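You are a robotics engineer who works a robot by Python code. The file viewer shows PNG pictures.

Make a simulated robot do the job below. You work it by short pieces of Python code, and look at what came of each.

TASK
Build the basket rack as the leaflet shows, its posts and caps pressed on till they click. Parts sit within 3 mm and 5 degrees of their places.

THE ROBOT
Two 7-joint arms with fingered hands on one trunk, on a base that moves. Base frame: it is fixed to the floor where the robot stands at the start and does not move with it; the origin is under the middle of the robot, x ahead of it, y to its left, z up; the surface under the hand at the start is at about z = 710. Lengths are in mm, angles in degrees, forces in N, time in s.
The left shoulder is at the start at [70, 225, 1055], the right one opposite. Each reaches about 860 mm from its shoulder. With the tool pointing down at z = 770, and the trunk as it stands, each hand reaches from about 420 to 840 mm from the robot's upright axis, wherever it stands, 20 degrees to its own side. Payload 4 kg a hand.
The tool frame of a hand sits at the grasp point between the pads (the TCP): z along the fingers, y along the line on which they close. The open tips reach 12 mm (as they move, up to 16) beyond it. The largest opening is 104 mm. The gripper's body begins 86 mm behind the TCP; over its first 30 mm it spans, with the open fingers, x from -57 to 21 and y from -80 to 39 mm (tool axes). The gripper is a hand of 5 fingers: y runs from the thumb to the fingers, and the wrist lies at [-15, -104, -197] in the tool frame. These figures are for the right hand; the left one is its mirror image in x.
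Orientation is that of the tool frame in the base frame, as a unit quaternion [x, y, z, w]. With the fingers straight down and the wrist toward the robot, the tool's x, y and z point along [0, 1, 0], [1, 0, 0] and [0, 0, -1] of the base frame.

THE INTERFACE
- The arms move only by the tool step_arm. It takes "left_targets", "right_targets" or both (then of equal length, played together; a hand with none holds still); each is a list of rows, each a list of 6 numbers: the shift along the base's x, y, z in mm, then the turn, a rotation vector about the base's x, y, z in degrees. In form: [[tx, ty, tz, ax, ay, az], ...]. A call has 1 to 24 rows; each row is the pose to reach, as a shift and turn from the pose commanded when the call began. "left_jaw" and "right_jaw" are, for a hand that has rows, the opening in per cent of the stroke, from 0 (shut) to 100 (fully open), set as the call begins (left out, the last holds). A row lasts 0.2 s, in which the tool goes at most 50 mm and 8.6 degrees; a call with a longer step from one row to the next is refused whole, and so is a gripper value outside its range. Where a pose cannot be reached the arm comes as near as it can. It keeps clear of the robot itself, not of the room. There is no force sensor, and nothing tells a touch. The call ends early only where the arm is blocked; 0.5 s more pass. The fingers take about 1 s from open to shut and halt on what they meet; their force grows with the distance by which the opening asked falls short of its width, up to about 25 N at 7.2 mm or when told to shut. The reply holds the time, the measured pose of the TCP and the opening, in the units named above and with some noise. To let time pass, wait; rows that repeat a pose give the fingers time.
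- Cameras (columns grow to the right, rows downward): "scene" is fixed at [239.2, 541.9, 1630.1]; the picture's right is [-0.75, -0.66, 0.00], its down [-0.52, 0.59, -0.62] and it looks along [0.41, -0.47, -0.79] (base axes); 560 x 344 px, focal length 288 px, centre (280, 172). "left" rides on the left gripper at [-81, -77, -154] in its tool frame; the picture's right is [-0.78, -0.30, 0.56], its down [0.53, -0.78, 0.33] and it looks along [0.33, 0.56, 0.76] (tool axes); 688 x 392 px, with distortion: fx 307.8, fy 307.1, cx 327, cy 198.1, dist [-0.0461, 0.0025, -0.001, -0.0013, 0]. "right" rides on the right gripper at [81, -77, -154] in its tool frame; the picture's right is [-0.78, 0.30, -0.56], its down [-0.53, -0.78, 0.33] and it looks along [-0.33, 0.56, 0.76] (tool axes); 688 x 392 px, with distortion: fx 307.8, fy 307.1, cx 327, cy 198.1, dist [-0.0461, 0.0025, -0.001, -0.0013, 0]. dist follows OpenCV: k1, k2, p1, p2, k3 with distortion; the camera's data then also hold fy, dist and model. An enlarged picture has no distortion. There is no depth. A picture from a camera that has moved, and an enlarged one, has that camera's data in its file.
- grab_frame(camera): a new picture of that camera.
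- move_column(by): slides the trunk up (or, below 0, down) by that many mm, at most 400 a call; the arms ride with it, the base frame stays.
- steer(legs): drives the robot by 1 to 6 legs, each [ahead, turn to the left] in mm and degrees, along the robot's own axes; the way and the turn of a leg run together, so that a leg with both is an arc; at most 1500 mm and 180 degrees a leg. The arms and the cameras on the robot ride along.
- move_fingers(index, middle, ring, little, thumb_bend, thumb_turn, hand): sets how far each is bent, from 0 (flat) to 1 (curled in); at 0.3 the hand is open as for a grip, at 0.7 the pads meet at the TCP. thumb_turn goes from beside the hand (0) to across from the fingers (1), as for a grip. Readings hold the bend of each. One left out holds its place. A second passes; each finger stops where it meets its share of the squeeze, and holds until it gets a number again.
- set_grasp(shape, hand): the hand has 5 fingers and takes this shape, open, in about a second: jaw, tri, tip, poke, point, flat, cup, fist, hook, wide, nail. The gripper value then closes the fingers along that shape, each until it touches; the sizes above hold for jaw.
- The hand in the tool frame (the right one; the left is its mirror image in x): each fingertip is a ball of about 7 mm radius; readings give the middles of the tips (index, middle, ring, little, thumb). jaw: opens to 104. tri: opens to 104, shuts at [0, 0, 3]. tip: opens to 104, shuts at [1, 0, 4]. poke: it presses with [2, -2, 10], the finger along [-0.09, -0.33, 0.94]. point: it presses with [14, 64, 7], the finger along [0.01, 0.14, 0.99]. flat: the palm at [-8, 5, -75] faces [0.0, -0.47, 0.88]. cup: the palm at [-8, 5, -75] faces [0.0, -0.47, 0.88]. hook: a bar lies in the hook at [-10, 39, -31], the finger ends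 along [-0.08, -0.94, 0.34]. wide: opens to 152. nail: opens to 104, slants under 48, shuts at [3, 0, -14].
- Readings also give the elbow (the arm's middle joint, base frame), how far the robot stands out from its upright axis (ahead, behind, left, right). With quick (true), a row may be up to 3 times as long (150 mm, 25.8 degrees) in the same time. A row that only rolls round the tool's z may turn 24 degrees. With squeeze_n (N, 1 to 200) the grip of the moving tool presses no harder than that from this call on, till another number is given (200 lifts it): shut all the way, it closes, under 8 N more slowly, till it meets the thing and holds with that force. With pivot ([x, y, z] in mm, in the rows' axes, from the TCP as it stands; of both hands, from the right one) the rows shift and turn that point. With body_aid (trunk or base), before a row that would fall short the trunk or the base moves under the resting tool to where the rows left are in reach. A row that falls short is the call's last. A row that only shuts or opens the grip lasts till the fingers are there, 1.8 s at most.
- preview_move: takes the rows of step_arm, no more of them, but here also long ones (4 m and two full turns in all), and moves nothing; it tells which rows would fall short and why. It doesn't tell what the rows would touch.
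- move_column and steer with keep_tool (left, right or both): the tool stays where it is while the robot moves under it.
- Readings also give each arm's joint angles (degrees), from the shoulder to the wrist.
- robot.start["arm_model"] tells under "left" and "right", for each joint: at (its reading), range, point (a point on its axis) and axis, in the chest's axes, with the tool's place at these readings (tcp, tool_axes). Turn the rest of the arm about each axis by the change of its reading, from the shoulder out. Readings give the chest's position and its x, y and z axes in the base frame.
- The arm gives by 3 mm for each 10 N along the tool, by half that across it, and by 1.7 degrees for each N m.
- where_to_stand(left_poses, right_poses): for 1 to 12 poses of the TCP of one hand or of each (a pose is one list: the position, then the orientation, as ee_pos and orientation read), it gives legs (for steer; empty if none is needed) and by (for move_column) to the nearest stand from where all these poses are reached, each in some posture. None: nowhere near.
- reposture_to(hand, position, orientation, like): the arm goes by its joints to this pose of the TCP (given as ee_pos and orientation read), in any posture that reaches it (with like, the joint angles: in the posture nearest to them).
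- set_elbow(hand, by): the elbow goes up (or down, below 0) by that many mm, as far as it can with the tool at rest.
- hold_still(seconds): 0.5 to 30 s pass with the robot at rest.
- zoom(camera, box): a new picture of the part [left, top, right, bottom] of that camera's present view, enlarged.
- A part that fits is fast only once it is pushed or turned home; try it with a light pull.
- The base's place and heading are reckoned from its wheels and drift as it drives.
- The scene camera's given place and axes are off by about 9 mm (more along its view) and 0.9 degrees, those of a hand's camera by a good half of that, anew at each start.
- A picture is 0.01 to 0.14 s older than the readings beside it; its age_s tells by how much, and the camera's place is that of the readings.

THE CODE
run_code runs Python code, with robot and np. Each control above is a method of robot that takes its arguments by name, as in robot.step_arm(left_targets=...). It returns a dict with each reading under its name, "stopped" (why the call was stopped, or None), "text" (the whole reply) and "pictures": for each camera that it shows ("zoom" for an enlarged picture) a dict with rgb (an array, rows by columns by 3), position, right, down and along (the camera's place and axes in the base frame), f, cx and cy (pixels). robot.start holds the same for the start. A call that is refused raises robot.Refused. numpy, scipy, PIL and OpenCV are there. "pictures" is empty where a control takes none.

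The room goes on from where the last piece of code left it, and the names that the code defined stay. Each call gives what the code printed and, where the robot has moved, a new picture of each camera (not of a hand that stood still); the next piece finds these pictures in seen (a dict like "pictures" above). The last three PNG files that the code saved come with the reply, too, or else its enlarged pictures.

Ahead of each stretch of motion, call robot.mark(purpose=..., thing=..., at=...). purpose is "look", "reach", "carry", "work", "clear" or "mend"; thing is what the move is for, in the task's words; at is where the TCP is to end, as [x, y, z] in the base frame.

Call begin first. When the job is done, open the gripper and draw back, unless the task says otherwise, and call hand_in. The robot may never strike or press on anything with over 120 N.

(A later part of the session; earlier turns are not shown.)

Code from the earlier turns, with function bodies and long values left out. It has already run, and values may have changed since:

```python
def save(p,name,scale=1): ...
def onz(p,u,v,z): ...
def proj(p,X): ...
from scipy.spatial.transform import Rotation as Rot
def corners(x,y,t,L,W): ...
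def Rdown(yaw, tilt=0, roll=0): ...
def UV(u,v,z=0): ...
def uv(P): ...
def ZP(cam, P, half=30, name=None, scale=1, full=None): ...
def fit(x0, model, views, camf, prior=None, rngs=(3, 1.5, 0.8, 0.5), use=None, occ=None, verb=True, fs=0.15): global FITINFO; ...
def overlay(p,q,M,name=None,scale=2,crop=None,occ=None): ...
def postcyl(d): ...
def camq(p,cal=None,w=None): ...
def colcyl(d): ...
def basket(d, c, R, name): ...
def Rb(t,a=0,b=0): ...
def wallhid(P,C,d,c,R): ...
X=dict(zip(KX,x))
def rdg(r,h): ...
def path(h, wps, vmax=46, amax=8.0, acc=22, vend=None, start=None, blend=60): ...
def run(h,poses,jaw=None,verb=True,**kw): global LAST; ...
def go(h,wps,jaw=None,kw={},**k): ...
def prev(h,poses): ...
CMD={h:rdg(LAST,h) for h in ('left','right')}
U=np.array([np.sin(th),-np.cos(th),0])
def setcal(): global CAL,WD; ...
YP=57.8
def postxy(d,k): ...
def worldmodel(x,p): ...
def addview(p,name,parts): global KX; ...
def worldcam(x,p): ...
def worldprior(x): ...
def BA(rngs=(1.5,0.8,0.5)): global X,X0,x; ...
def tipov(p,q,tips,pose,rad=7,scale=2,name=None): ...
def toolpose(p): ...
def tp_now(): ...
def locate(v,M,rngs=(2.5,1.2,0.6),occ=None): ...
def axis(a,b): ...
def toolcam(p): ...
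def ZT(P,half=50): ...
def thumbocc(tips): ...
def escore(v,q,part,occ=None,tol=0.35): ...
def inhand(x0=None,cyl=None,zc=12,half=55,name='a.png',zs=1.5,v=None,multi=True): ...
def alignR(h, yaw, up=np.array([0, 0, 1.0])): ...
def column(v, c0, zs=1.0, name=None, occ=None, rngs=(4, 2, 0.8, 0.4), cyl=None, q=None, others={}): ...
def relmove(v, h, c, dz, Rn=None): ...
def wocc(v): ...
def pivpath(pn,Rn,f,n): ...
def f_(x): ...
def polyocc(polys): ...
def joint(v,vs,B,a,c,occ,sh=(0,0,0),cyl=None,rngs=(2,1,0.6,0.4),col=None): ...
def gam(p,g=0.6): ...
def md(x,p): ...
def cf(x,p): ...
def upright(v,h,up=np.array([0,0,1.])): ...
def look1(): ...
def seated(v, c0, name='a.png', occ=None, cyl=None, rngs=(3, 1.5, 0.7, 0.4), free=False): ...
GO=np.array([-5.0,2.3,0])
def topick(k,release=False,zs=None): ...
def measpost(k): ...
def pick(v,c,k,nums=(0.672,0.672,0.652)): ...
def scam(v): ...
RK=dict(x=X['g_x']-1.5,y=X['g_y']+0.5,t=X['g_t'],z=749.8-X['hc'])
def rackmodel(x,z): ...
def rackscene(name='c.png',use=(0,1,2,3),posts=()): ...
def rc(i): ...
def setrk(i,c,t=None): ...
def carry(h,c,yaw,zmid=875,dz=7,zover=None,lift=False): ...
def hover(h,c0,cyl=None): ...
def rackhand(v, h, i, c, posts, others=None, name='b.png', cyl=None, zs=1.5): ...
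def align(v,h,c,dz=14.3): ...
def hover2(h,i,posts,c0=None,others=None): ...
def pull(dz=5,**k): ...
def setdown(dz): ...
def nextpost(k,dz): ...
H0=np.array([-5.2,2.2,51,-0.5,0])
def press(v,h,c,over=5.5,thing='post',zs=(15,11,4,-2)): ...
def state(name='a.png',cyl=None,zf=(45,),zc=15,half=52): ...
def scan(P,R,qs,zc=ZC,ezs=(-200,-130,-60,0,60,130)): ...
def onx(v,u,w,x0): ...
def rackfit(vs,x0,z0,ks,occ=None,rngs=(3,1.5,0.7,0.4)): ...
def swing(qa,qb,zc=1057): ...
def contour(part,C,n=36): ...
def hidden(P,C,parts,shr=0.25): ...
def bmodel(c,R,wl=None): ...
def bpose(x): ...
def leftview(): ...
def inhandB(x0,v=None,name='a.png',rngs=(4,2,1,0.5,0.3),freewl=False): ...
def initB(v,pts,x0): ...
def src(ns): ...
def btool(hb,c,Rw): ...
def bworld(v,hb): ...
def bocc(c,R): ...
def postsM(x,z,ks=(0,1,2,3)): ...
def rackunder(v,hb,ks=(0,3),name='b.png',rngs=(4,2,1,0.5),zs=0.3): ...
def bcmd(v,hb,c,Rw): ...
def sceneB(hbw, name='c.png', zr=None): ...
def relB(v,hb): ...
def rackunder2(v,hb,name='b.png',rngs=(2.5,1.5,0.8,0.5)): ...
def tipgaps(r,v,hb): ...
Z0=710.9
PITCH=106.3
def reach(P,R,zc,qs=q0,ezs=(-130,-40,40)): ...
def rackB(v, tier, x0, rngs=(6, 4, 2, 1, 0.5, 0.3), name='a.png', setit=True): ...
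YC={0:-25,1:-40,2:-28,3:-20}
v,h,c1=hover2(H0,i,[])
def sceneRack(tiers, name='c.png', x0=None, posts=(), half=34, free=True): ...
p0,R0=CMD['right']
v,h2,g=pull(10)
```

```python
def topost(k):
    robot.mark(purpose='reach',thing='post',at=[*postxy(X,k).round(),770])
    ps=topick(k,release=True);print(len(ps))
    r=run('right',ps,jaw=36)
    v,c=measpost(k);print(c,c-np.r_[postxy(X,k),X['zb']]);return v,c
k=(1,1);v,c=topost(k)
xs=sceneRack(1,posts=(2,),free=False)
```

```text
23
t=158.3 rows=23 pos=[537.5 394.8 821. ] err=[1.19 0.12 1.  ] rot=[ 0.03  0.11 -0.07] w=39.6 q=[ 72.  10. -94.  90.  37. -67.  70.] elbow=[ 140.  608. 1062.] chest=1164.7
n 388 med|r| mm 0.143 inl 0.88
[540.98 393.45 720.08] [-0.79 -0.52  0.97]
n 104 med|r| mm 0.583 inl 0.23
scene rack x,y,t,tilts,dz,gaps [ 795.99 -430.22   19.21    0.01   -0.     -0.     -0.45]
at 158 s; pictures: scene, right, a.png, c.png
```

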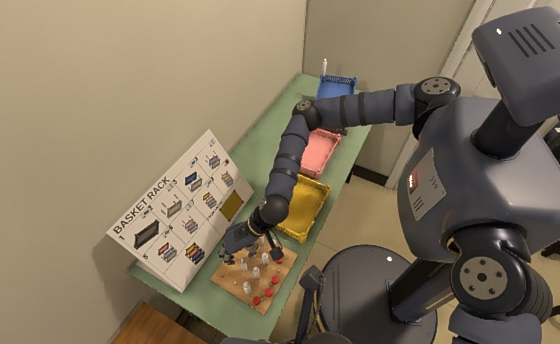

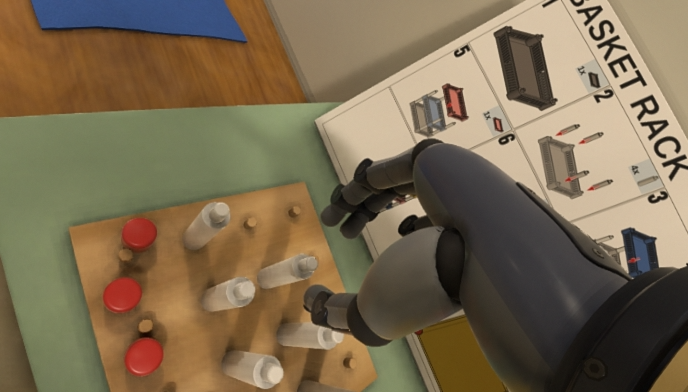

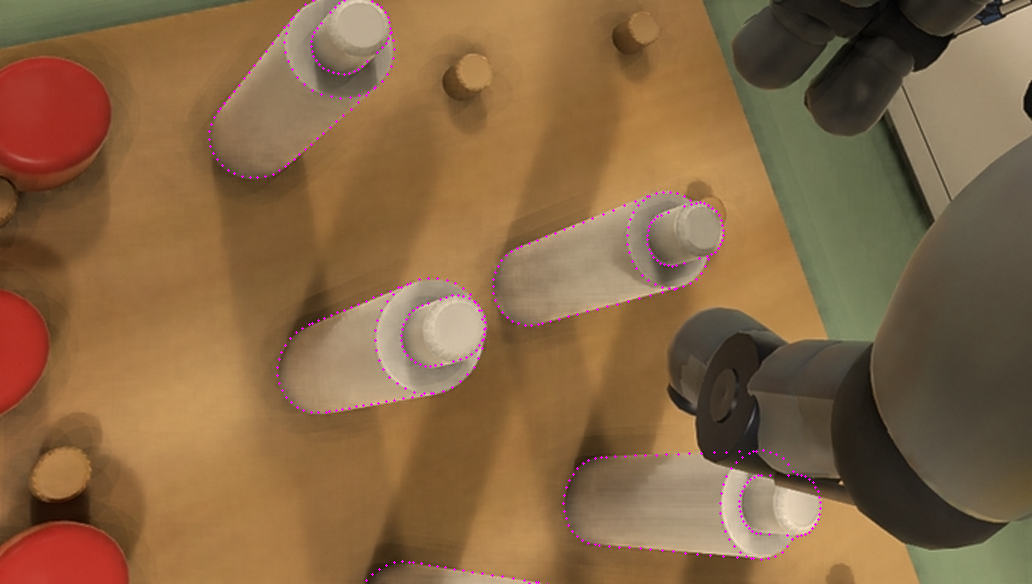

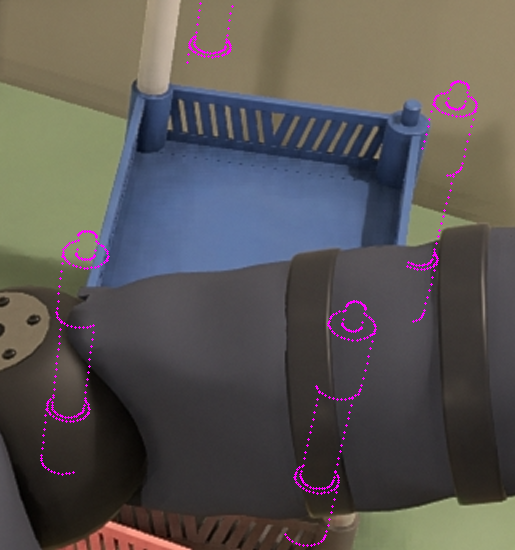

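```python
vs_=ZP('scene',[RK['x'],RK['y']+10,Z0+120],42);vs_['thr']=0;q=scam(vs_);save(vs_,'b.png',2)
print(vs_['rgb'].shape, proj(q,rc(2)),proj(q,rc(1)))
```

```text
(344, 560, 3) [[271.22  76.09]] [[395.64 104.6 ]]
at 158 s; pictures: b.png
```

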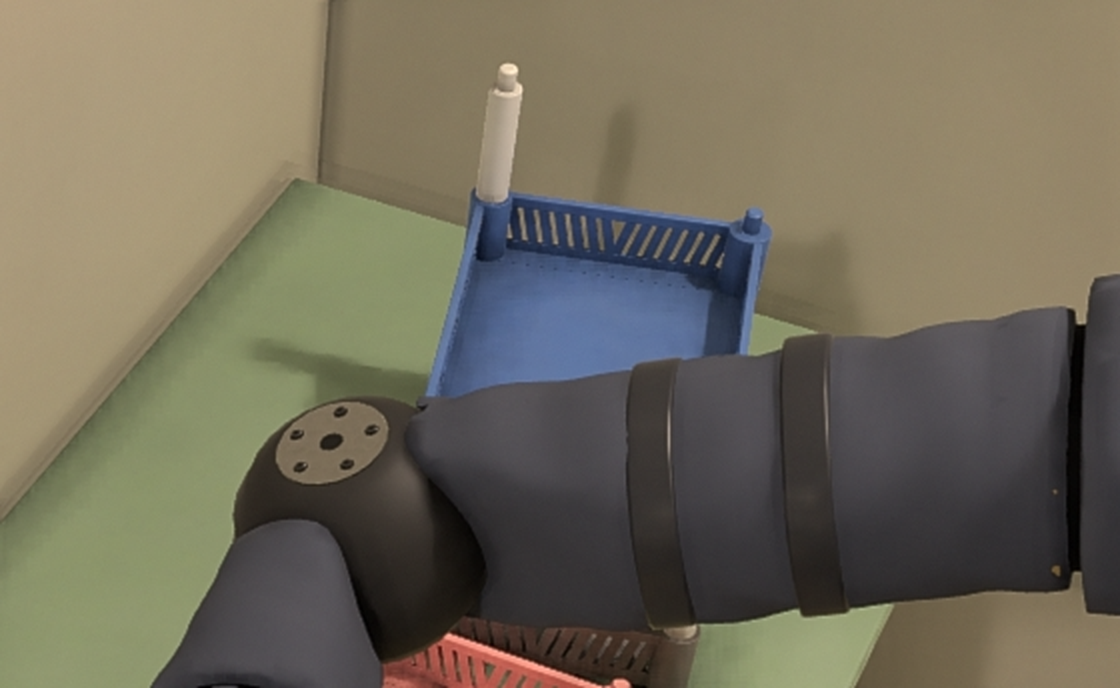

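```python
zc_=Z0+PITCH+X['hc']-1
a=onz(q,492/2,197/2,zc_);b=onz(q,749/2,231/2,zc_);c0_=onz(q,678/2,630/2,Z0+X['hc']-1);print(a,b,c0_,np.linalg.norm(a-b),np.linalg.norm((b-c0_)[:2]))
t=np.degrees(np.arctan2(*(a-b)[1::-1]));cc=(a+b)/2-Rb(t)[:,0]*X['L']/2;print(t,cc,corners(cc[0],cc[1],t,X['L'],X['W']))
md=lambda x,p:{1:(np.r_[corners(*x[:3],X['L'],X['W'])[1],zc_-X['hc']],[0,0,1],colcyl(X)),2:(np.r_[corners(*x[:3],X['L'],X['W'])[2],zc_-X['hc']],[0,0,1],colcyl(X)[:1]),'p':(np.r_[corners(*x[:3],X['L'],X['W'])[2],zc_+0.6],[0,0,1],postcyl(X))}
xx=fit([cc[0],cc[1],t],md,[vs_],lambda x,p:q,rngs=(4,2,1.2),fs=0.4);print(xx,corners(*xx,X['L'],X['W']),uv(np.r_[xx[:2],0]))
overlay(vs_,q,md(xx,vs_),'c.png',2)
print('pink corners',uv(np.c_[corners(X['p_x'],X['p_y'],X['p_t'],X['L'],X['W']),np.zeros(4)][1]),[uv(np.r_[c_,0]).round() for c_ in corners(*xx,X['L'],X['W'])])
```

```text
[ 897.83 -450.27  855.72] [ 771.84 -522.94  855.72] [ 664.17 -333.78  749.42] 145.4452502918511 217.65283766104224
29.971928746760337 [ 780.55 -392.47  855.72] [[ 662.64 -335.03]
 [ 771.22 -523.3 ]
 [ 898.46 -449.91]
 [ 789.89 -261.65]]
n 269 med|r| mm 0.267 inl 0.53
[ 783.32 -393.73   29.25] [[ 666.15 -334.8 ]
 [ 772.33 -524.42]
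 [ 900.49 -452.66]
 [ 794.31 -263.03]] [578.46 658.78   0.  ]
pink corners [427.56 571.68   0.  ] [array([492., 560.,   0.]), array([702., 615.,   0.]), array([665., 757.,   0.]), array([455., 702.,   0.])]
at 158 s; pictures: c.png
```

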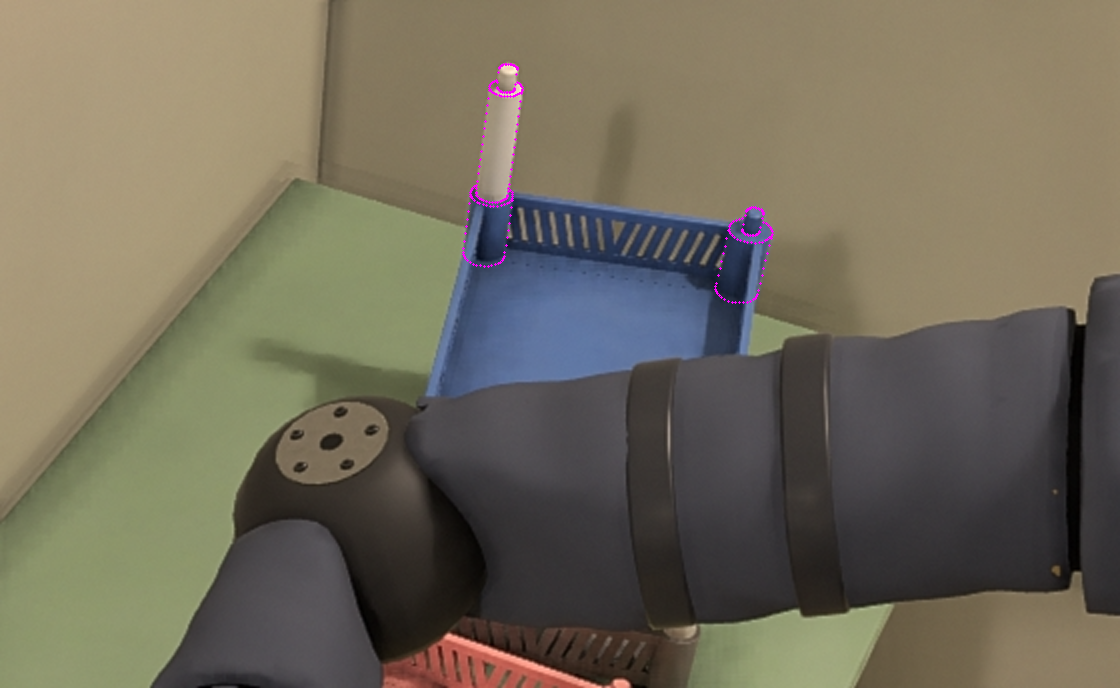

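```python
RK.update(x=xx[0]+1.5,y=xx[1]+1,t=xx[2],z=Z0+PITCH-0.4)
def topick(k,release=False,zs=None,P=None,yaw=None,zend=820,up=72):
    P=np.r_[postxy(X,k),0] if P is None else np.r_[P[:2],0];p0,R0=CMD['right'];Rn=Rdown(YP if yaw is None else yaw)
    wps=([(p0+[0,0,up],R0,22)] if release else [])
    zs=zs or max(p0[2]+(up-12 if release else 15),870)
    wps+=[(UV(330,730,zs),None,170),(P+[8,-35,zend+30]-Rn@GO,None,40),(P+[0,0,zend]-Rn@GO,Rn)]
    ps=path('right',wps,vmax=49.5,acc=25,vend=25)
    return ([(p0,R0)] if release else [])+ps
def carry(h,c,yaw,zmid=875,dz=7,zover=None,lift=85,dry=False):
    R=alignR(h,yaw);tgt=c+[0,0,X['hg']+dz]-R@h[:3];p0,R0=CMD['right']
    wps=([(p0+[0,0,lift],R0,25)] if lift else [])+[(UV(230,735,zmid),None,200),(tgt-U*30+[0,0,zover or 25],None,40),(tgt,R)]
    ps=path('right',wps,vmax=49.5,acc=25,vend=16);print(len(ps))
    if dry: return ps
    r=run('right',ps);print(r['right_fingertips']);return r
robot.mark(purpose='reach',thing='post',at=(c+[0,0,51]).round().tolist())
pick(v,c,k)
i=1
ps=carry(H0,rc(i)+[0,0,1],YC[i],zmid=955,dz=10,lift=100,dry=True)
for p_,R_ in ps: print(uv(p_).round())
print([uv(rc(j)).round() for j in range(4)])
```

```text
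t=159.4 rows=3 pos=[535.6 393.2 769.7] err=[ 0.49 -1.34  0.48] rot=[-0.02  0.28 -0.07] w=39.6 q=[ 67.   9. -96.  85.  32. -63.  71.] elbow=[ 137.  598. 1032.] chest=1164.7
{'time_s': 160.6, 'right_fingertips': [[6.4, 10.3, 4.5], [-11.6, 10.2, 3.0], [-24.8, -7.2, -55.3], [-35.0, -7.5, -62.9], [1.5, -16.4, 4.2]], 'right_bend': [0.67, 0.68, 0.95, 0.96, 0.66, 1.0], 'right_gripper_width': 12.5}
23
[-247.  617.  794.]
[-247.  617.  844.]
[-217.  625.  875.]
[-170.  636.  883.]
[-123.  648.  892.]
[-75. 660. 900.]
[-28. 671. 909.]
[ 19. 683. 917.]
[ 66. 694. 925.]
[114. 703. 933.]
[163. 708. 939.]
[212. 710. 945.]
[261. 710. 949.]
[310. 706. 952.]
[359. 698. 954.]
[407. 688. 955.]
[455. 676. 955.]
[503. 663. 955.]
[551. 651. 955.]
[598. 638. 955.]
[646. 626. 954.]
[684. 621. 940.]
[697. 620. 931.]
[array([491., 562., 856.]), array([702., 617., 856.]), array([664., 759., 856.]), array([454., 704., 856.])]
at 161 s; pictures: scene, right
```

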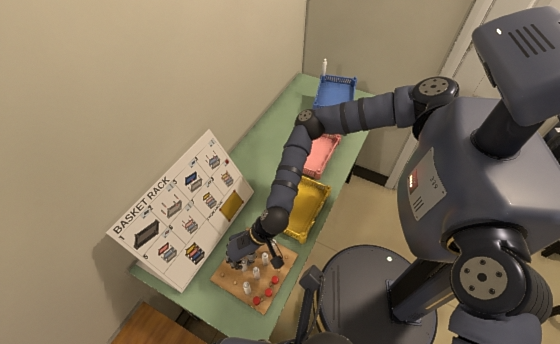

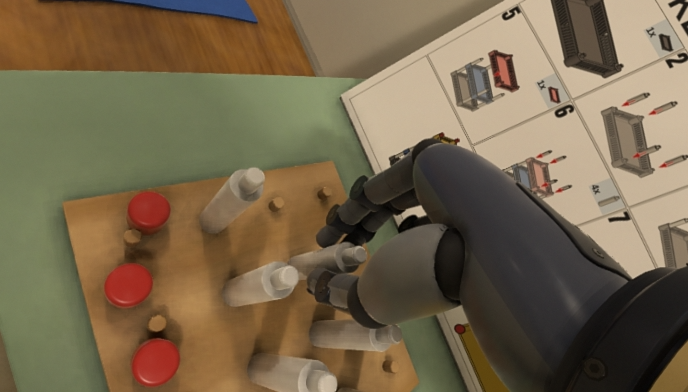

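```python
robot.mark(purpose='carry',thing='post',at=(rc(i)+[0,0,73]).round().tolist())
r=run('right',ps);print(r['right_fingertips'])
v,h,c1=hover2(H0,i,[2])
xs=sceneRack(1,posts=(2,),free=False)
```

```text
t=165.7 rows=23 pos=[ 776.2 -518.   930.8] err=[ 0.43 -0.32  0.23] rot=[ 0.13 -0.06 -0.2 ] w=11.0 q=[ 81. 126. -94.  94.  63. -54.  58.] elbow=[ 548.  253. 1194.] chest=1165.9
[[6.4, 10.3, 4.5], [-11.3, 12.3, 3.5], [-24.8, -7.2, -55.3], [-35.0, -7.5, -62.9], [0.0, -15.5, 1.7]]
inhand [(0.81, array([-8.06,  1.23, 50.54,  1.59,  1.02])), (0.81, array([-8.07,  1.23, 50.55,  1.59,  1.04])), (0.81, array([-8.07,  1.23, 50.55,  1.59,  1.04]))]
column [(0.56, array([ 772.09, -522.77,  856.55])), (0.54, array([ 772.08, -522.74,  856.61]))]
rack [1, 2] 2.13 [ 782.22 -391.55   29.61  857.52] corner [ 772.05 -522.31  857.52] foot-col [-1.49 -2.73 22.65]
axis [0.04 0.01 1.  ]
n 507 med|r| mm 0.206 inl 0.65
scene rack x,y,t,tilts,dz,gaps [ 782.05 -392.78   29.5     0.02    0.02   -0.01   -0.24]
at 166 s; pictures: scene, right, b.png, c.png
```

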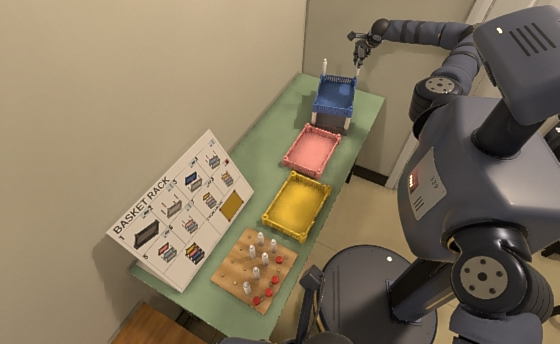

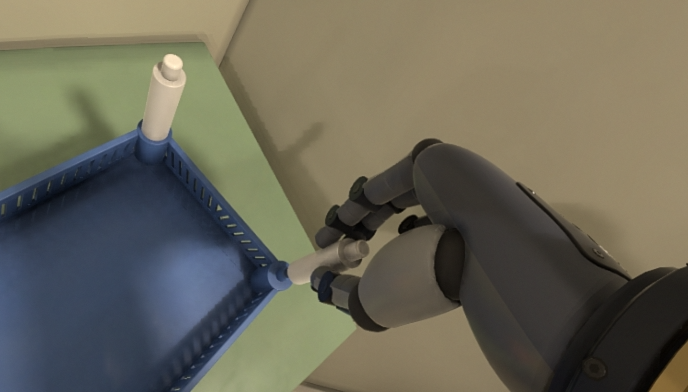

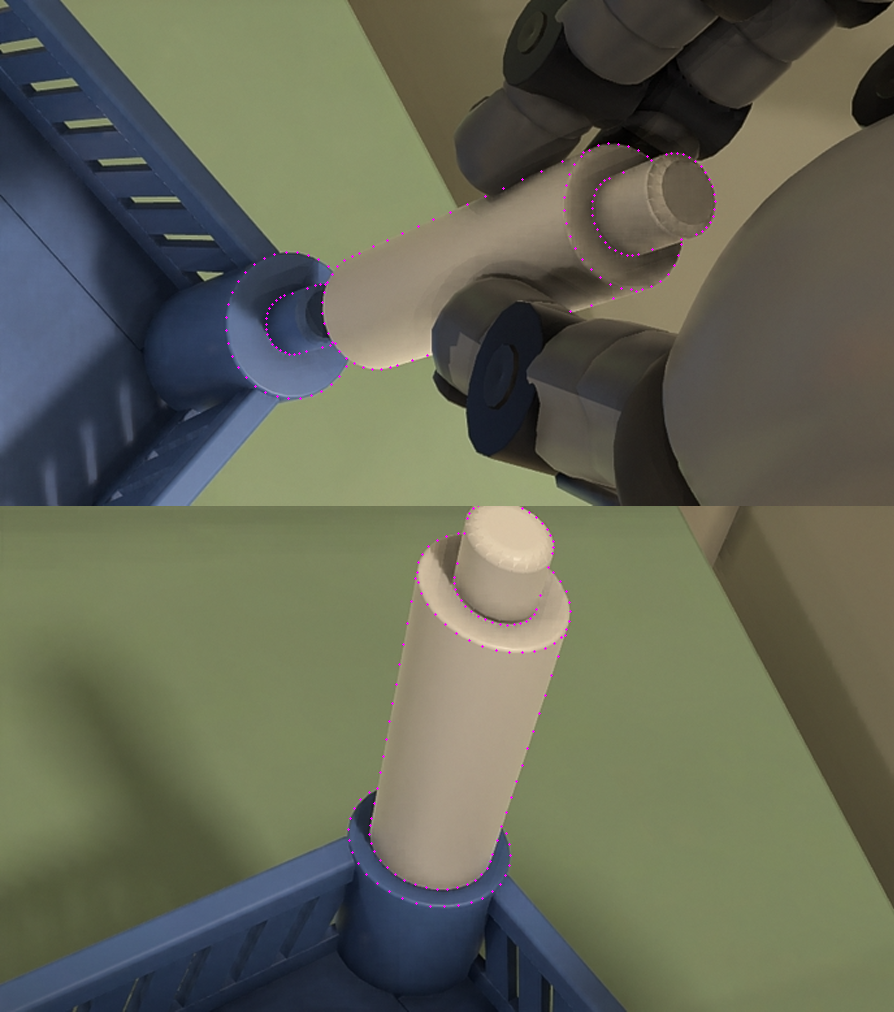

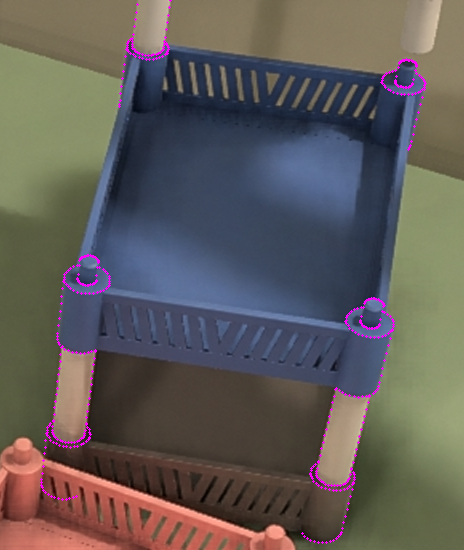

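```python
press(v,h,c1,zs=(17.5,14.5,11,4,-2))
v,h2,g=state()
```

```text
t=167.4 rows=6 pos=[ 775.4 -516.9  906.1] err=[ 0.11 -1.27  3.46] rot=[-0.19 -0.14 -0.05] w=10.7 q=[ 82. 126. -99.  95.  60. -50.  62.] elbow=[ 550.  251. 1183.] chest=1162.0
[[6.4, 10.3, 4.5], [-11.3, 12.3, 3.5], [-24.8, -7.2, -55.3], [-35.0, -7.5, -62.9], [-1.2, -15.0, 1.9]]
gap 0.6 scores 0.84 0.86 inhand [-8.23  1.05 47.99  2.12  1.27] foot [ 771.77 -523.14  858.17] axis [0.   0.01 1.  ]
at 167 s; pictures: scene, right, a.png
```

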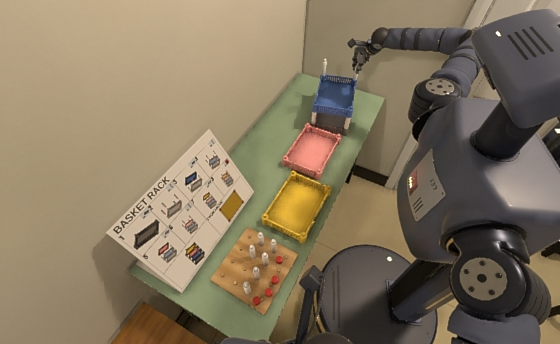

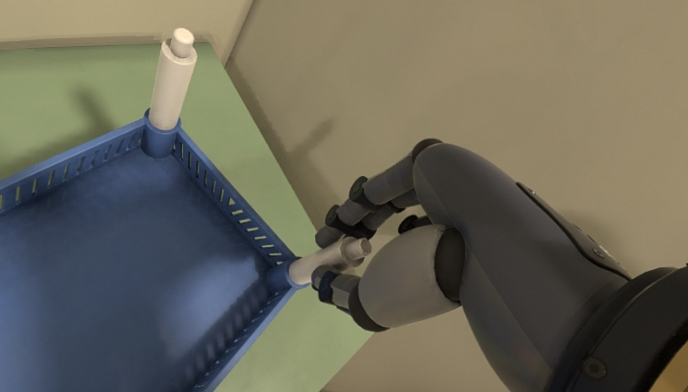

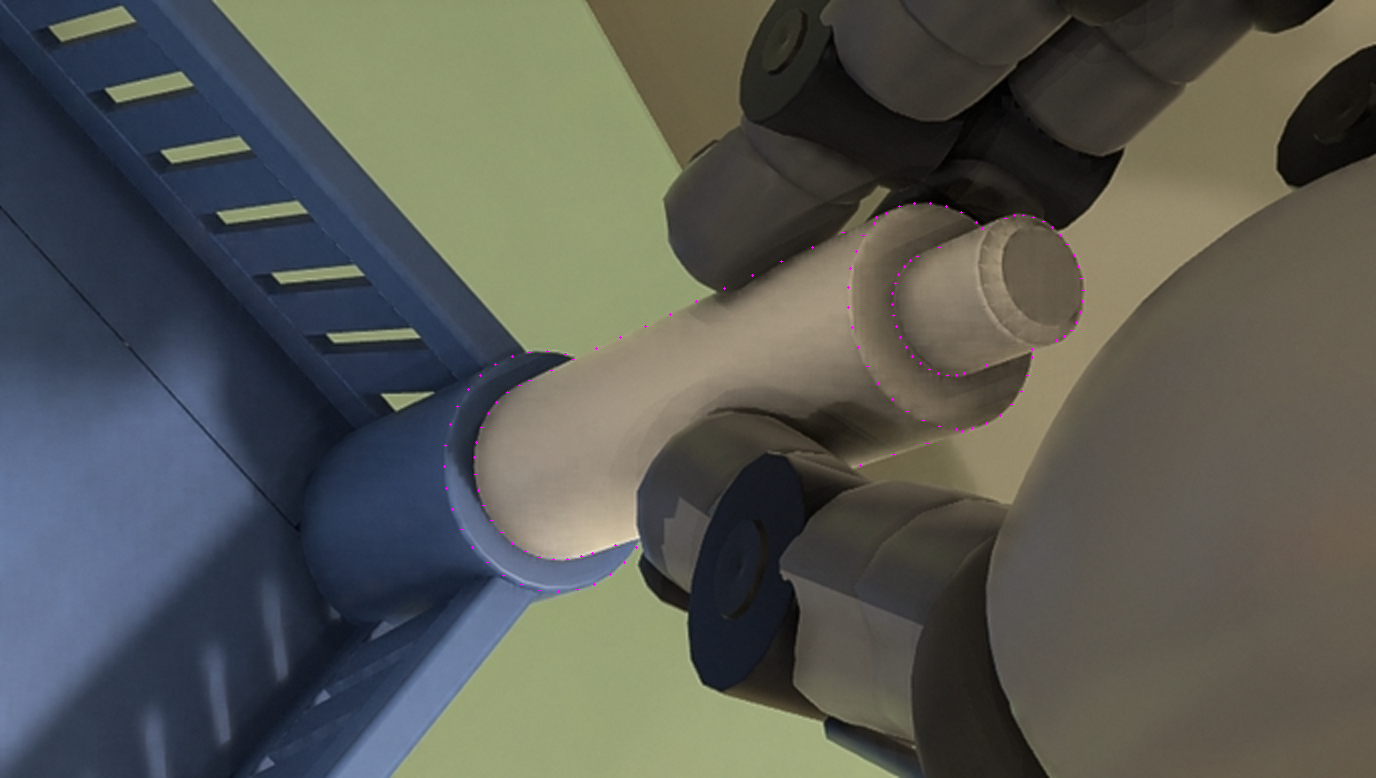

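```python
def check(dz=7,thing='post',**k):
    p0,R0=CMD['right'];robot.mark(purpose='work',thing=thing,at=(p0+[0,0,dz]).round().tolist())
    return pull(dz,**k)
v,h2,g=check(7)
```

```text
t=168.3 rows=2 pos=[ 775.8 -516.   909.1] err=[ 0.51 -0.37 -0.54] rot=[ 0.03  0.22 -0.04] w=13.2 q=[ 82. 126. -98.  95.  60. -50.  62.] elbow=[ 550.  252. 1184.] chest=1161.3
[[6.5, 12.8, 4.2], [-10.9, 10.9, 4.0], [-24.8, -7.2, -55.3], [-35.0, -7.5, -62.9], [1.3, -15.5, 4.0]]
gap 0.69 scores 0.82 0.79 inhand [-7.87 -0.39 46.02  3.06  1.98] foot [ 772.42 -521.56  862.28] axis [0.03 0.01 1.  ]
at 168 s; pictures: scene, right, a.png
```

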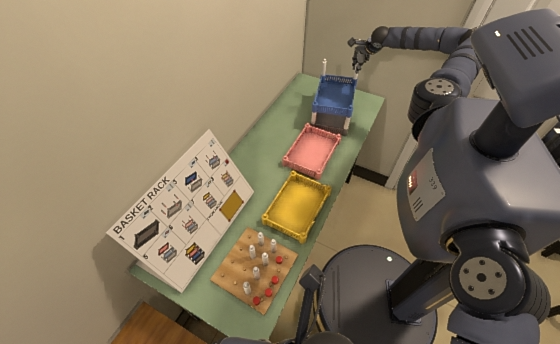

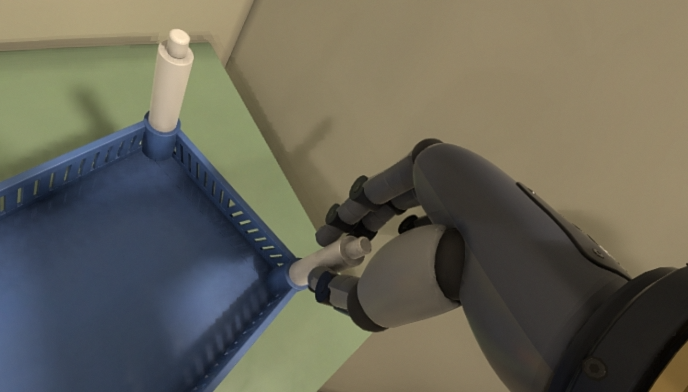

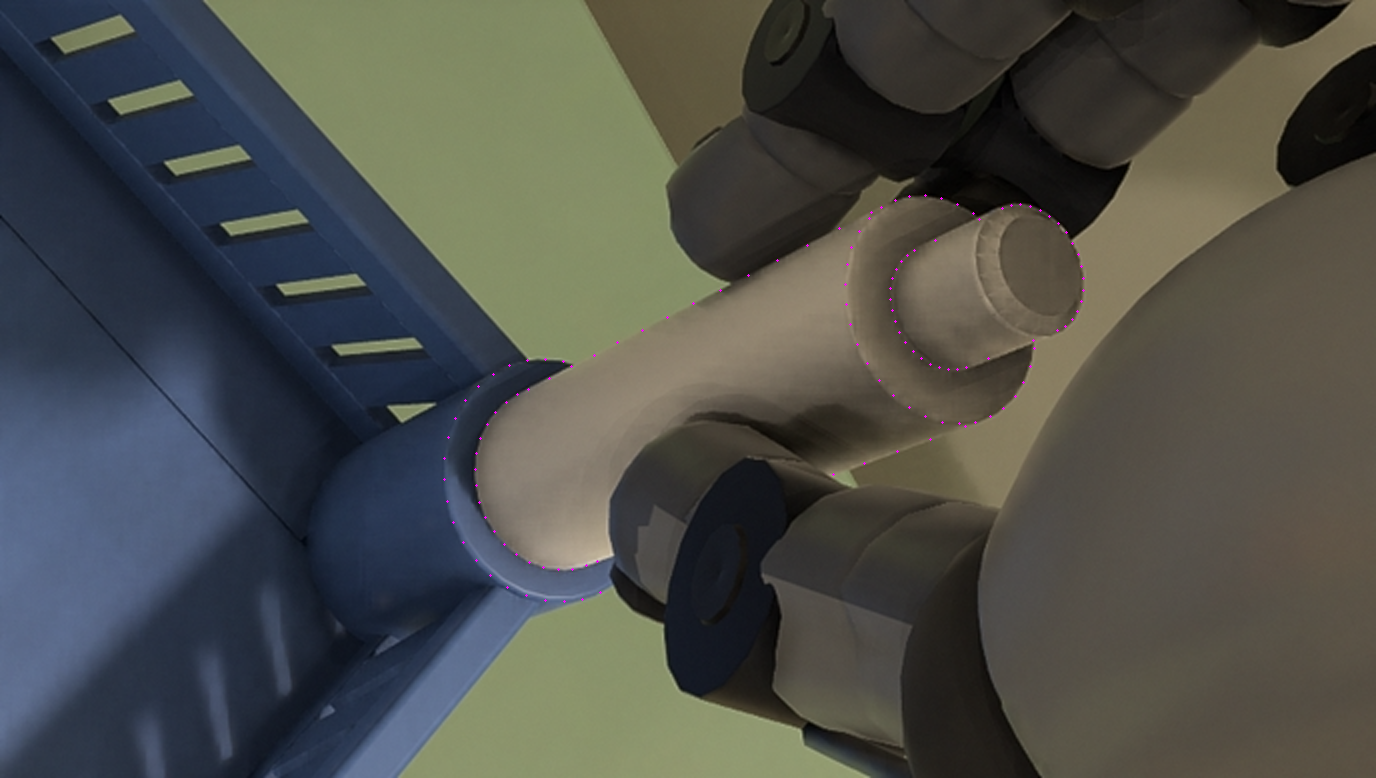

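```python
setdown(5)
k=(1,2)
ps=topick(k,release=True)
print([uv(p_).round().tolist() for p_,R_ in ps])
v,c=topost(k)
p=ZP('scene',[RK['x'],RK['y'],Z0+130],42,'b.png',1.5)
```

```text
t=169.2 rows=1 pos=[ 774.5 -516.4  904.9] err=[-0.79 -0.77  0.26] rot=[-0.03  0.06 -0.09] w=12.5 q=[ 82. 126. -99.  95.  60. -50.  62.] elbow=[ 546.  249. 1184.] chest=1160.9
[[694.0, 620.0, 905.0], [694.0, 620.0, 929.0], [686.0, 623.0, 973.0], [641.0, 636.0, 975.0], [596.0, 650.0, 973.0], [550.0, 664.0, 972.0], [505.0, 677.0, 970.0], [459.0, 690.0, 969.0], [413.0, 700.0, 965.0], [366.0, 706.0, 961.0], [319.0, 709.0, 955.0], [272.0, 708.0, 948.0], [226.0, 703.0, 939.0], [180.0, 695.0, 930.0], [135.0, 685.0, 919.0], [90.0, 674.0, 909.0], [45.0, 664.0, 898.0], [-0.0, 653.0, 887.0], [-45.0, 643.0, 877.0], [-90.0, 632.0, 866.0], [-135.0, 622.0, 855.0], [-178.0, 617.0, 835.0], [-196.0, 617.0, 820.0]]
23
t=174.3 rows=23 pos=[547.  344.1 820.3] err=[-0.37 -1.53  0.3 ] rot=[-0.39 -0.12  0.26] w=37.5 q=[ 71.  18. -94. 100.  35. -69.  71.] elbow=[ 187.  620. 1059.] chest=1164.6
n 388 med|r| mm 0.177 inl 0.81
[553.52 344.87 719.93] [ 0.69 -0.04  0.82]
at 174 s; pictures: scene, right, a.png, b.png
```

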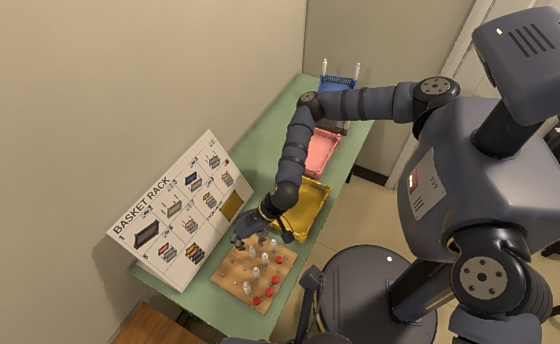

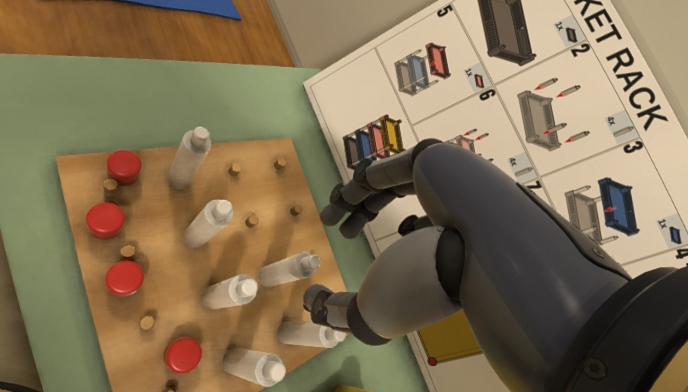

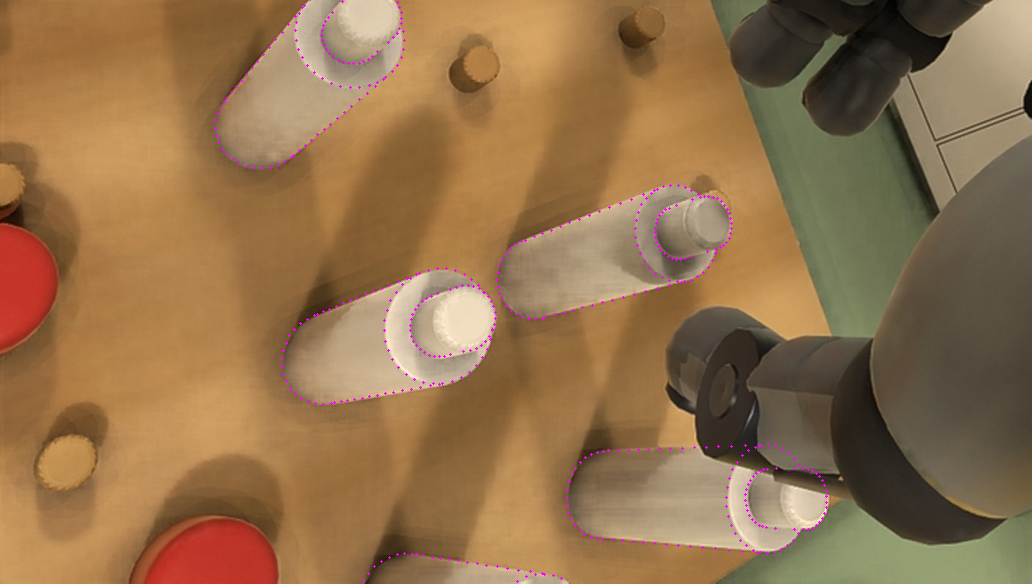

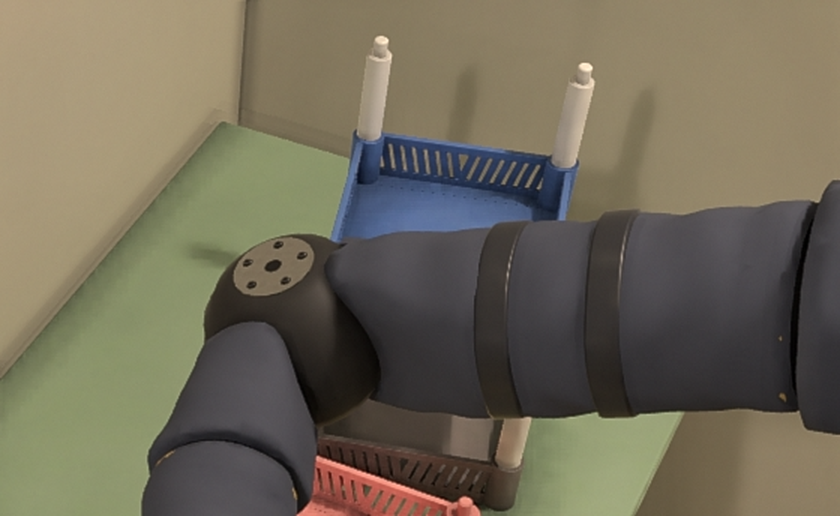

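```python
robot.mark(purpose='reach',thing='post',at=(c+[0,0,51]).round().tolist())
pick(v,c,k)
i=3;H0=np.array([-6.5,2,51,0.5,0])
robot.mark(purpose='carry',thing='post',at=(rc(i)+[0,0,73]).round().tolist())
r=carry(H0,rc(i)+[0,0,1],YC[i],zmid=955,dz=10,lift=100)
v,h,c1=hover2(H0,i,[2,1])
```

```text
t=175.4 rows=3 pos=[547.8 345.4 770.4] err=[ 0.3  -0.88 -0.18] rot=[-0.19 -0.17  0.15] w=37.5 q=[ 66.  17. -96.  95.  30. -64.  72.] elbow=[ 186.  606. 1034.] chest=1165.1
{'time_s': 176.7, 'right_fingertips': [[5.6, 10.4, 4.1], [-9.6, 9.1, 3.6], [-24.8, -7.2, -55.3], [-35.0, -7.5, -62.9], [1.8, -16.5, 4.1]], 'right_bend': [0.67, 0.67, 0.95, 0.96, 0.66, 1.0], 'right_gripper_width': 12.1}
17
t=181.1 rows=17 pos=[ 791.1 -254.5  929.9] err=[-1.48 -0.08 -0.77] rot=[ 0.01  0.09 -0.04] w=9.5 q=[ 77. 110. -88. 121.  52. -68.  79.] elbow=[ 551.  343. 1188.] chest=1165.1
[[6.5, 10.8, 4.0], [-13.0, 12.3, 2.2], [-24.8, -7.2, -55.3], [-35.0, -7.5, -62.9], [0.9, -12.4, 0.7]]
inhand [(0.9, array([-7.28, -0.39, 49.57,  0.38,  4.57])), (0.75, array([-4.87, -3.03, 49.4 , -1.68,  6.79])), (0.59, array([-7.77,  0.04, 50.3 ,  2.9 ,  1.9 ]))]
column [(0.49, array([ 794.73, -263.25,  857.03])), (0.49, array([ 794.73, -263.25,  857.03]))]
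rack [3] 0.48 [ 784.82 -394.1    29.71  856.88] corner [ 794.76 -263.32  856.88] foot-col [-6.05  2.15 25.01]
axis [ 0.08 -0.03  1.  ]
at 181 s; pictures: scene, right, b.png
```

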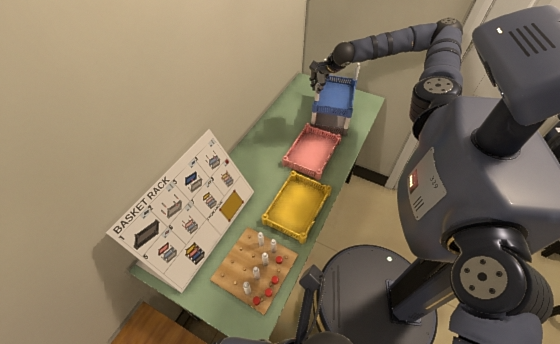

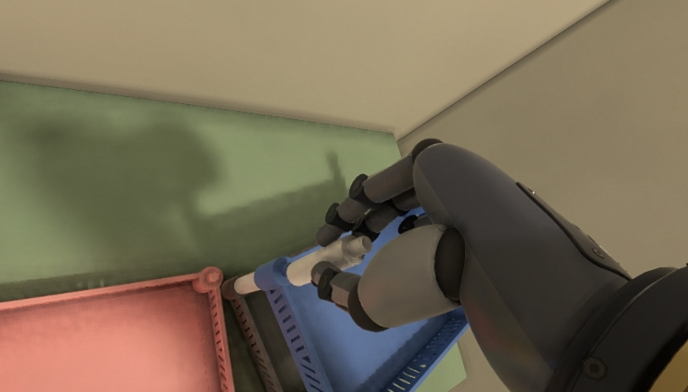

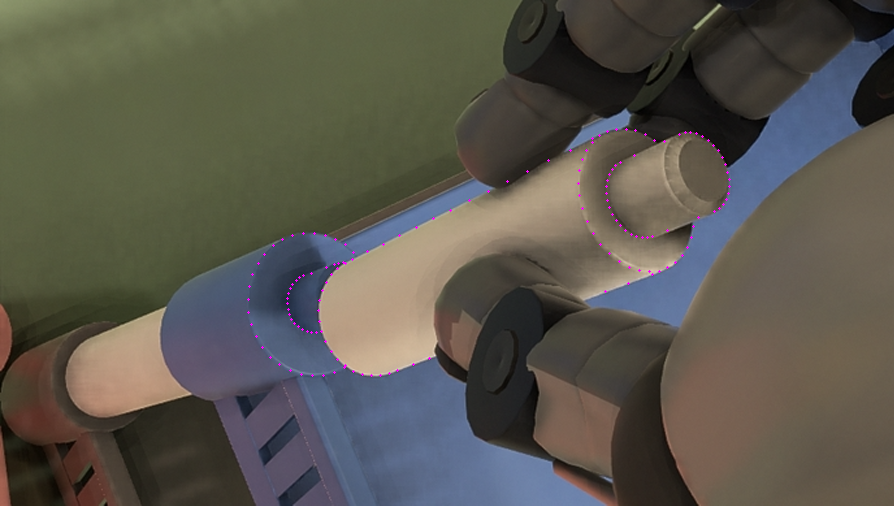

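```python
robot.mark(purpose='carry',thing='post',at=(c1+[0,0,65]).round().tolist())
r=align(v,h,c1,dz=15.5);print(r['right_fingertips'])
v,h,c1=hover2(h,i,[2,1],c0=c1)
# height of the blue basket over the grey one, seen along this corner
vv=ZP('right',c1+[0,0,-70],42);vv['thr']=0;qq=camq(vv)
def md(x,p):
    g=np.r_[x[0],x[1],x[2]]
    return {0:(g,[0,0,1],[(X['rc'],-X['hc'],0,1,0,0)]),1:(g+[0,0,0.63],[0,0,1],postcyl(X)[:1]),2:(g+[0,0,x[3]],[0,0,1],[(X['rc'],-X['hc'],0,1,1,8),(X['rg'],0,X['hg']-1,2,1,2)])}
x_=fit([c1[0],c1[1],c1[2]-106.3,106.3],md,[vv],lambda x,p:qq,lambda x:np.r_[(x[2]+x[3]-c1[2])*0.5],rngs=(2,1,0.5));print(x_);overlay(vv,qq,md(x_,vv),'c.png',1.5)
```

```text
t=182.3 rows=1 pos=[ 795.  -255.9  920. ] err=[ 0.11 -0.76 -1.02] rot=[ 0.11  0.24 -0.32] w=9.5 q=[ 76. 110. -91. 123.  44. -66.  85.] elbow=[ 550.  342. 1190.] chest=1165.1
[[6.5, 10.8, 4.0], [-13.0, 12.3, 2.2], [-24.8, -7.2, -55.3], [-35.0, -7.5, -62.9], [0.9, -12.4, 0.7]]
inhand [(0.87, array([-7.21, -0.49, 49.34,  0.44,  4.55])), (0.87, array([-7.21, -0.5 , 49.33,  0.44,  4.55])), (0.86, array([-7.21, -0.5 , 49.33,  0.44,  4.55]))]
column [(0.5, array([ 794.19, -263.1 ,  856.41])), (0.5, array([ 794.19, -263.09,  856.42]))]
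rack [3] 0.5 [ 784.52 -394.04   29.8   856.11] corner [ 794.26 -263.25  856.11] foot-col [ 1.19 -0.49 15.77]
axis [ 0. -0.  1.]
n 143 med|r| mm 0.107 inl 0.86
[ 793.93 -262.8   751.7   105.39]
at 182 s; pictures: scene, right, b.png, c.png
```

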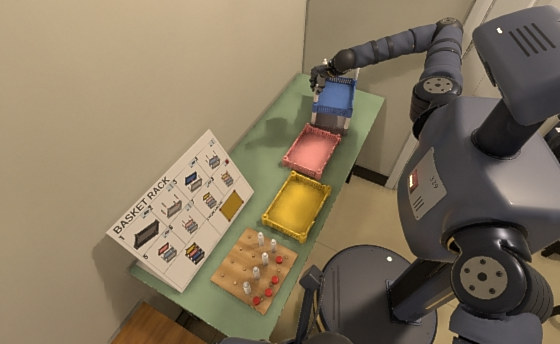

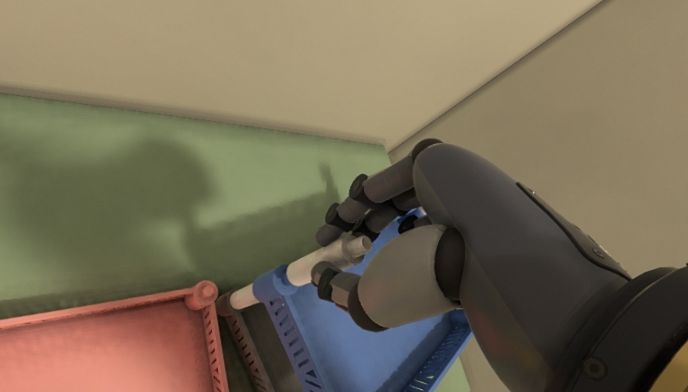

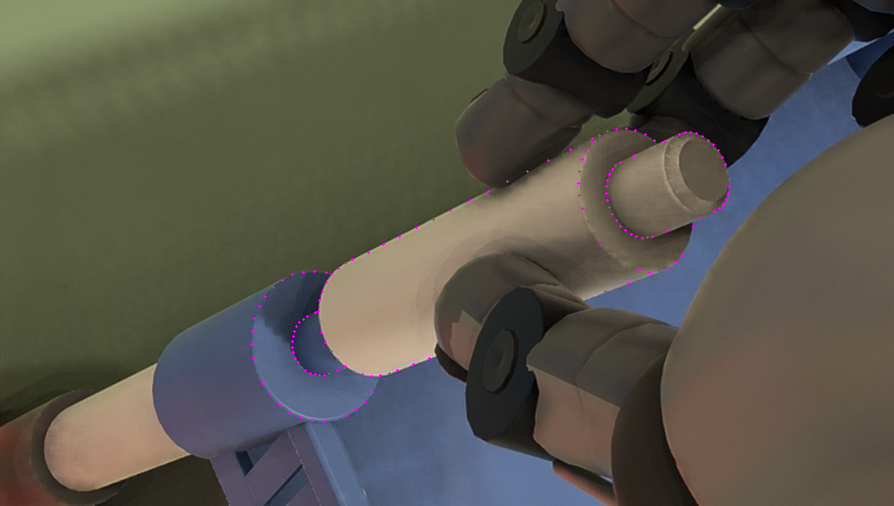

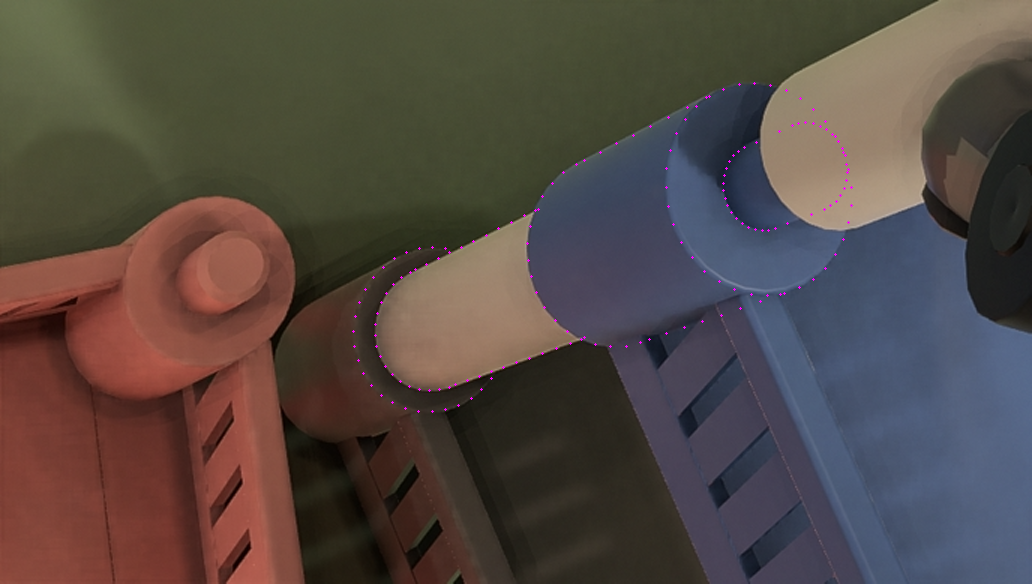

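```python
press(v,h,c1,zs=(14.5,11,4,-2))
v,h2,g=state()
```

```text
t=183.8 rows=5 pos=[ 794.1 -255.4  904.3] err=[ 0.55 -0.81  4.56] rot=[-0.25 -0.17 -0.26] w=12.8 q=[ 75. 109. -94. 123.  40. -64.  89.] elbow=[ 549.  346. 1188.] chest=1165.2
[[5.6, 11.7, 4.9], [-12.0, 12.9, 5.1], [-24.8, -7.2, -55.3], [-35.0, -7.5, -62.9], [-0.6, -14.5, 2.4]]
gap 0.69 scores 0.87 0.82 inhand [-5.81 -3.09 43.09  0.13  5.04] foot [ 792.34 -261.6   857.55] axis [ 0. -0.  1.]
at 184 s; pictures: scene, right, a.png
```

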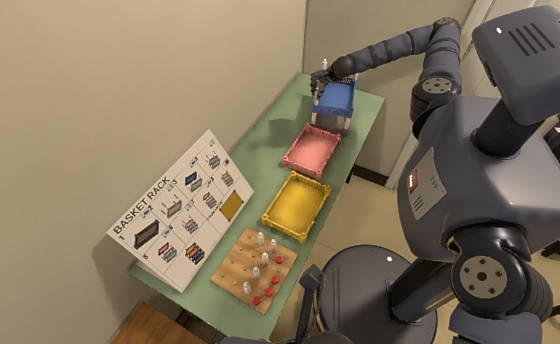

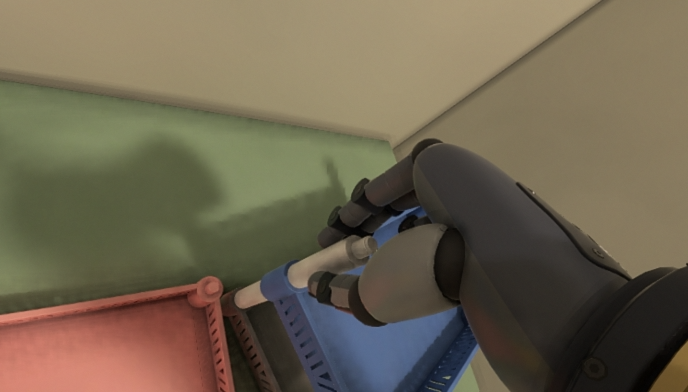

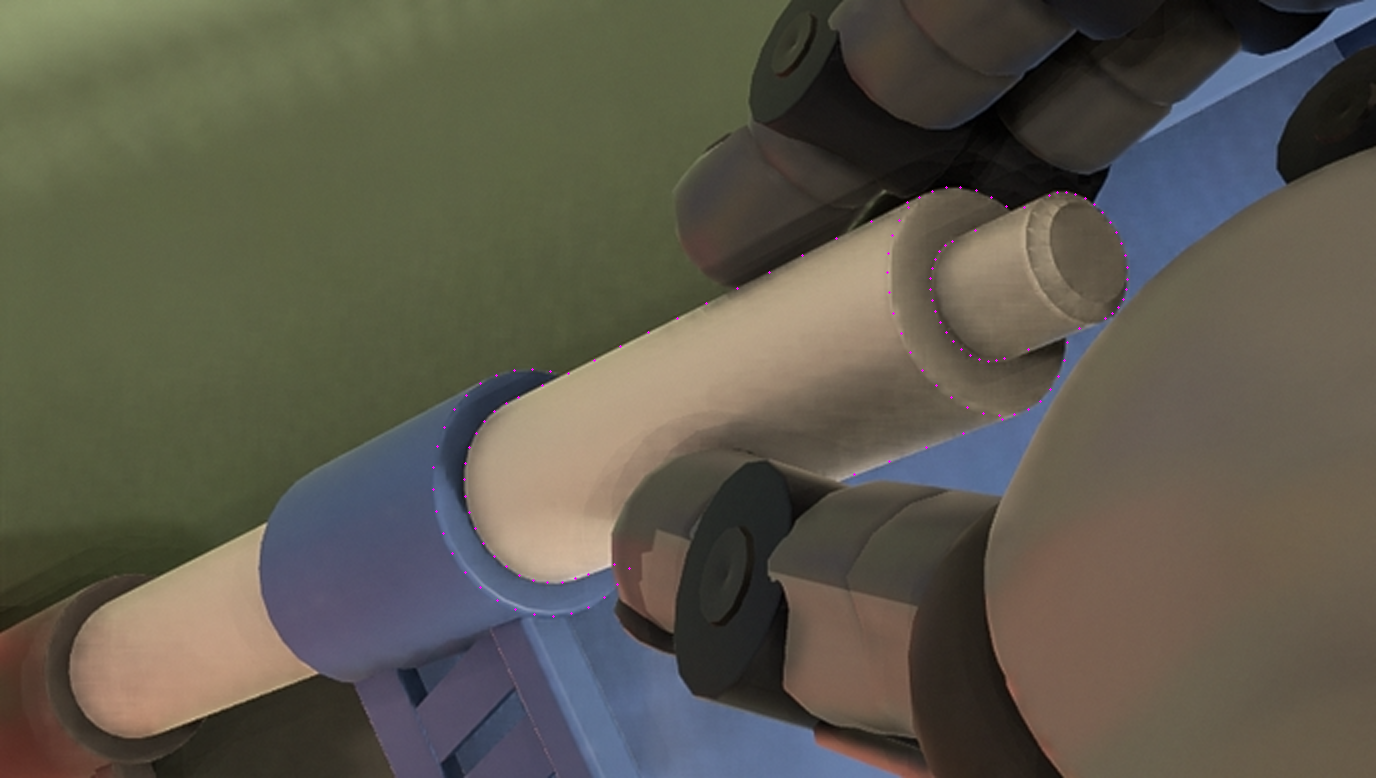

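```python
v,h2,g=check(7.5)
```

```text
t=184.9 rows=2 pos=[ 793.1 -255.   905.9] err=[-0.45 -0.41 -1.34] rot=[-0.14  0.06 -0.07] w=13.2 q=[ 75. 110. -93. 123.  40. -64.  88.] elbow=[ 551.  346. 1193.] chest=1166.1
[[7.9, 13.1, 4.2], [-12.0, 12.9, 5.1], [-24.8, -7.2, -55.3], [-35.0, -7.5, -62.9], [-0.3, -12.8, -0.5]]
gap 0.81 scores 0.5 0.82 inhand [-2.92 -2.39 45.09 -2.    7.34] foot [ 794.61 -258.17  862.1 ] axis [ 0.03 -0.05  1.  ]
at 185 s; pictures: scene, right, a.png
```

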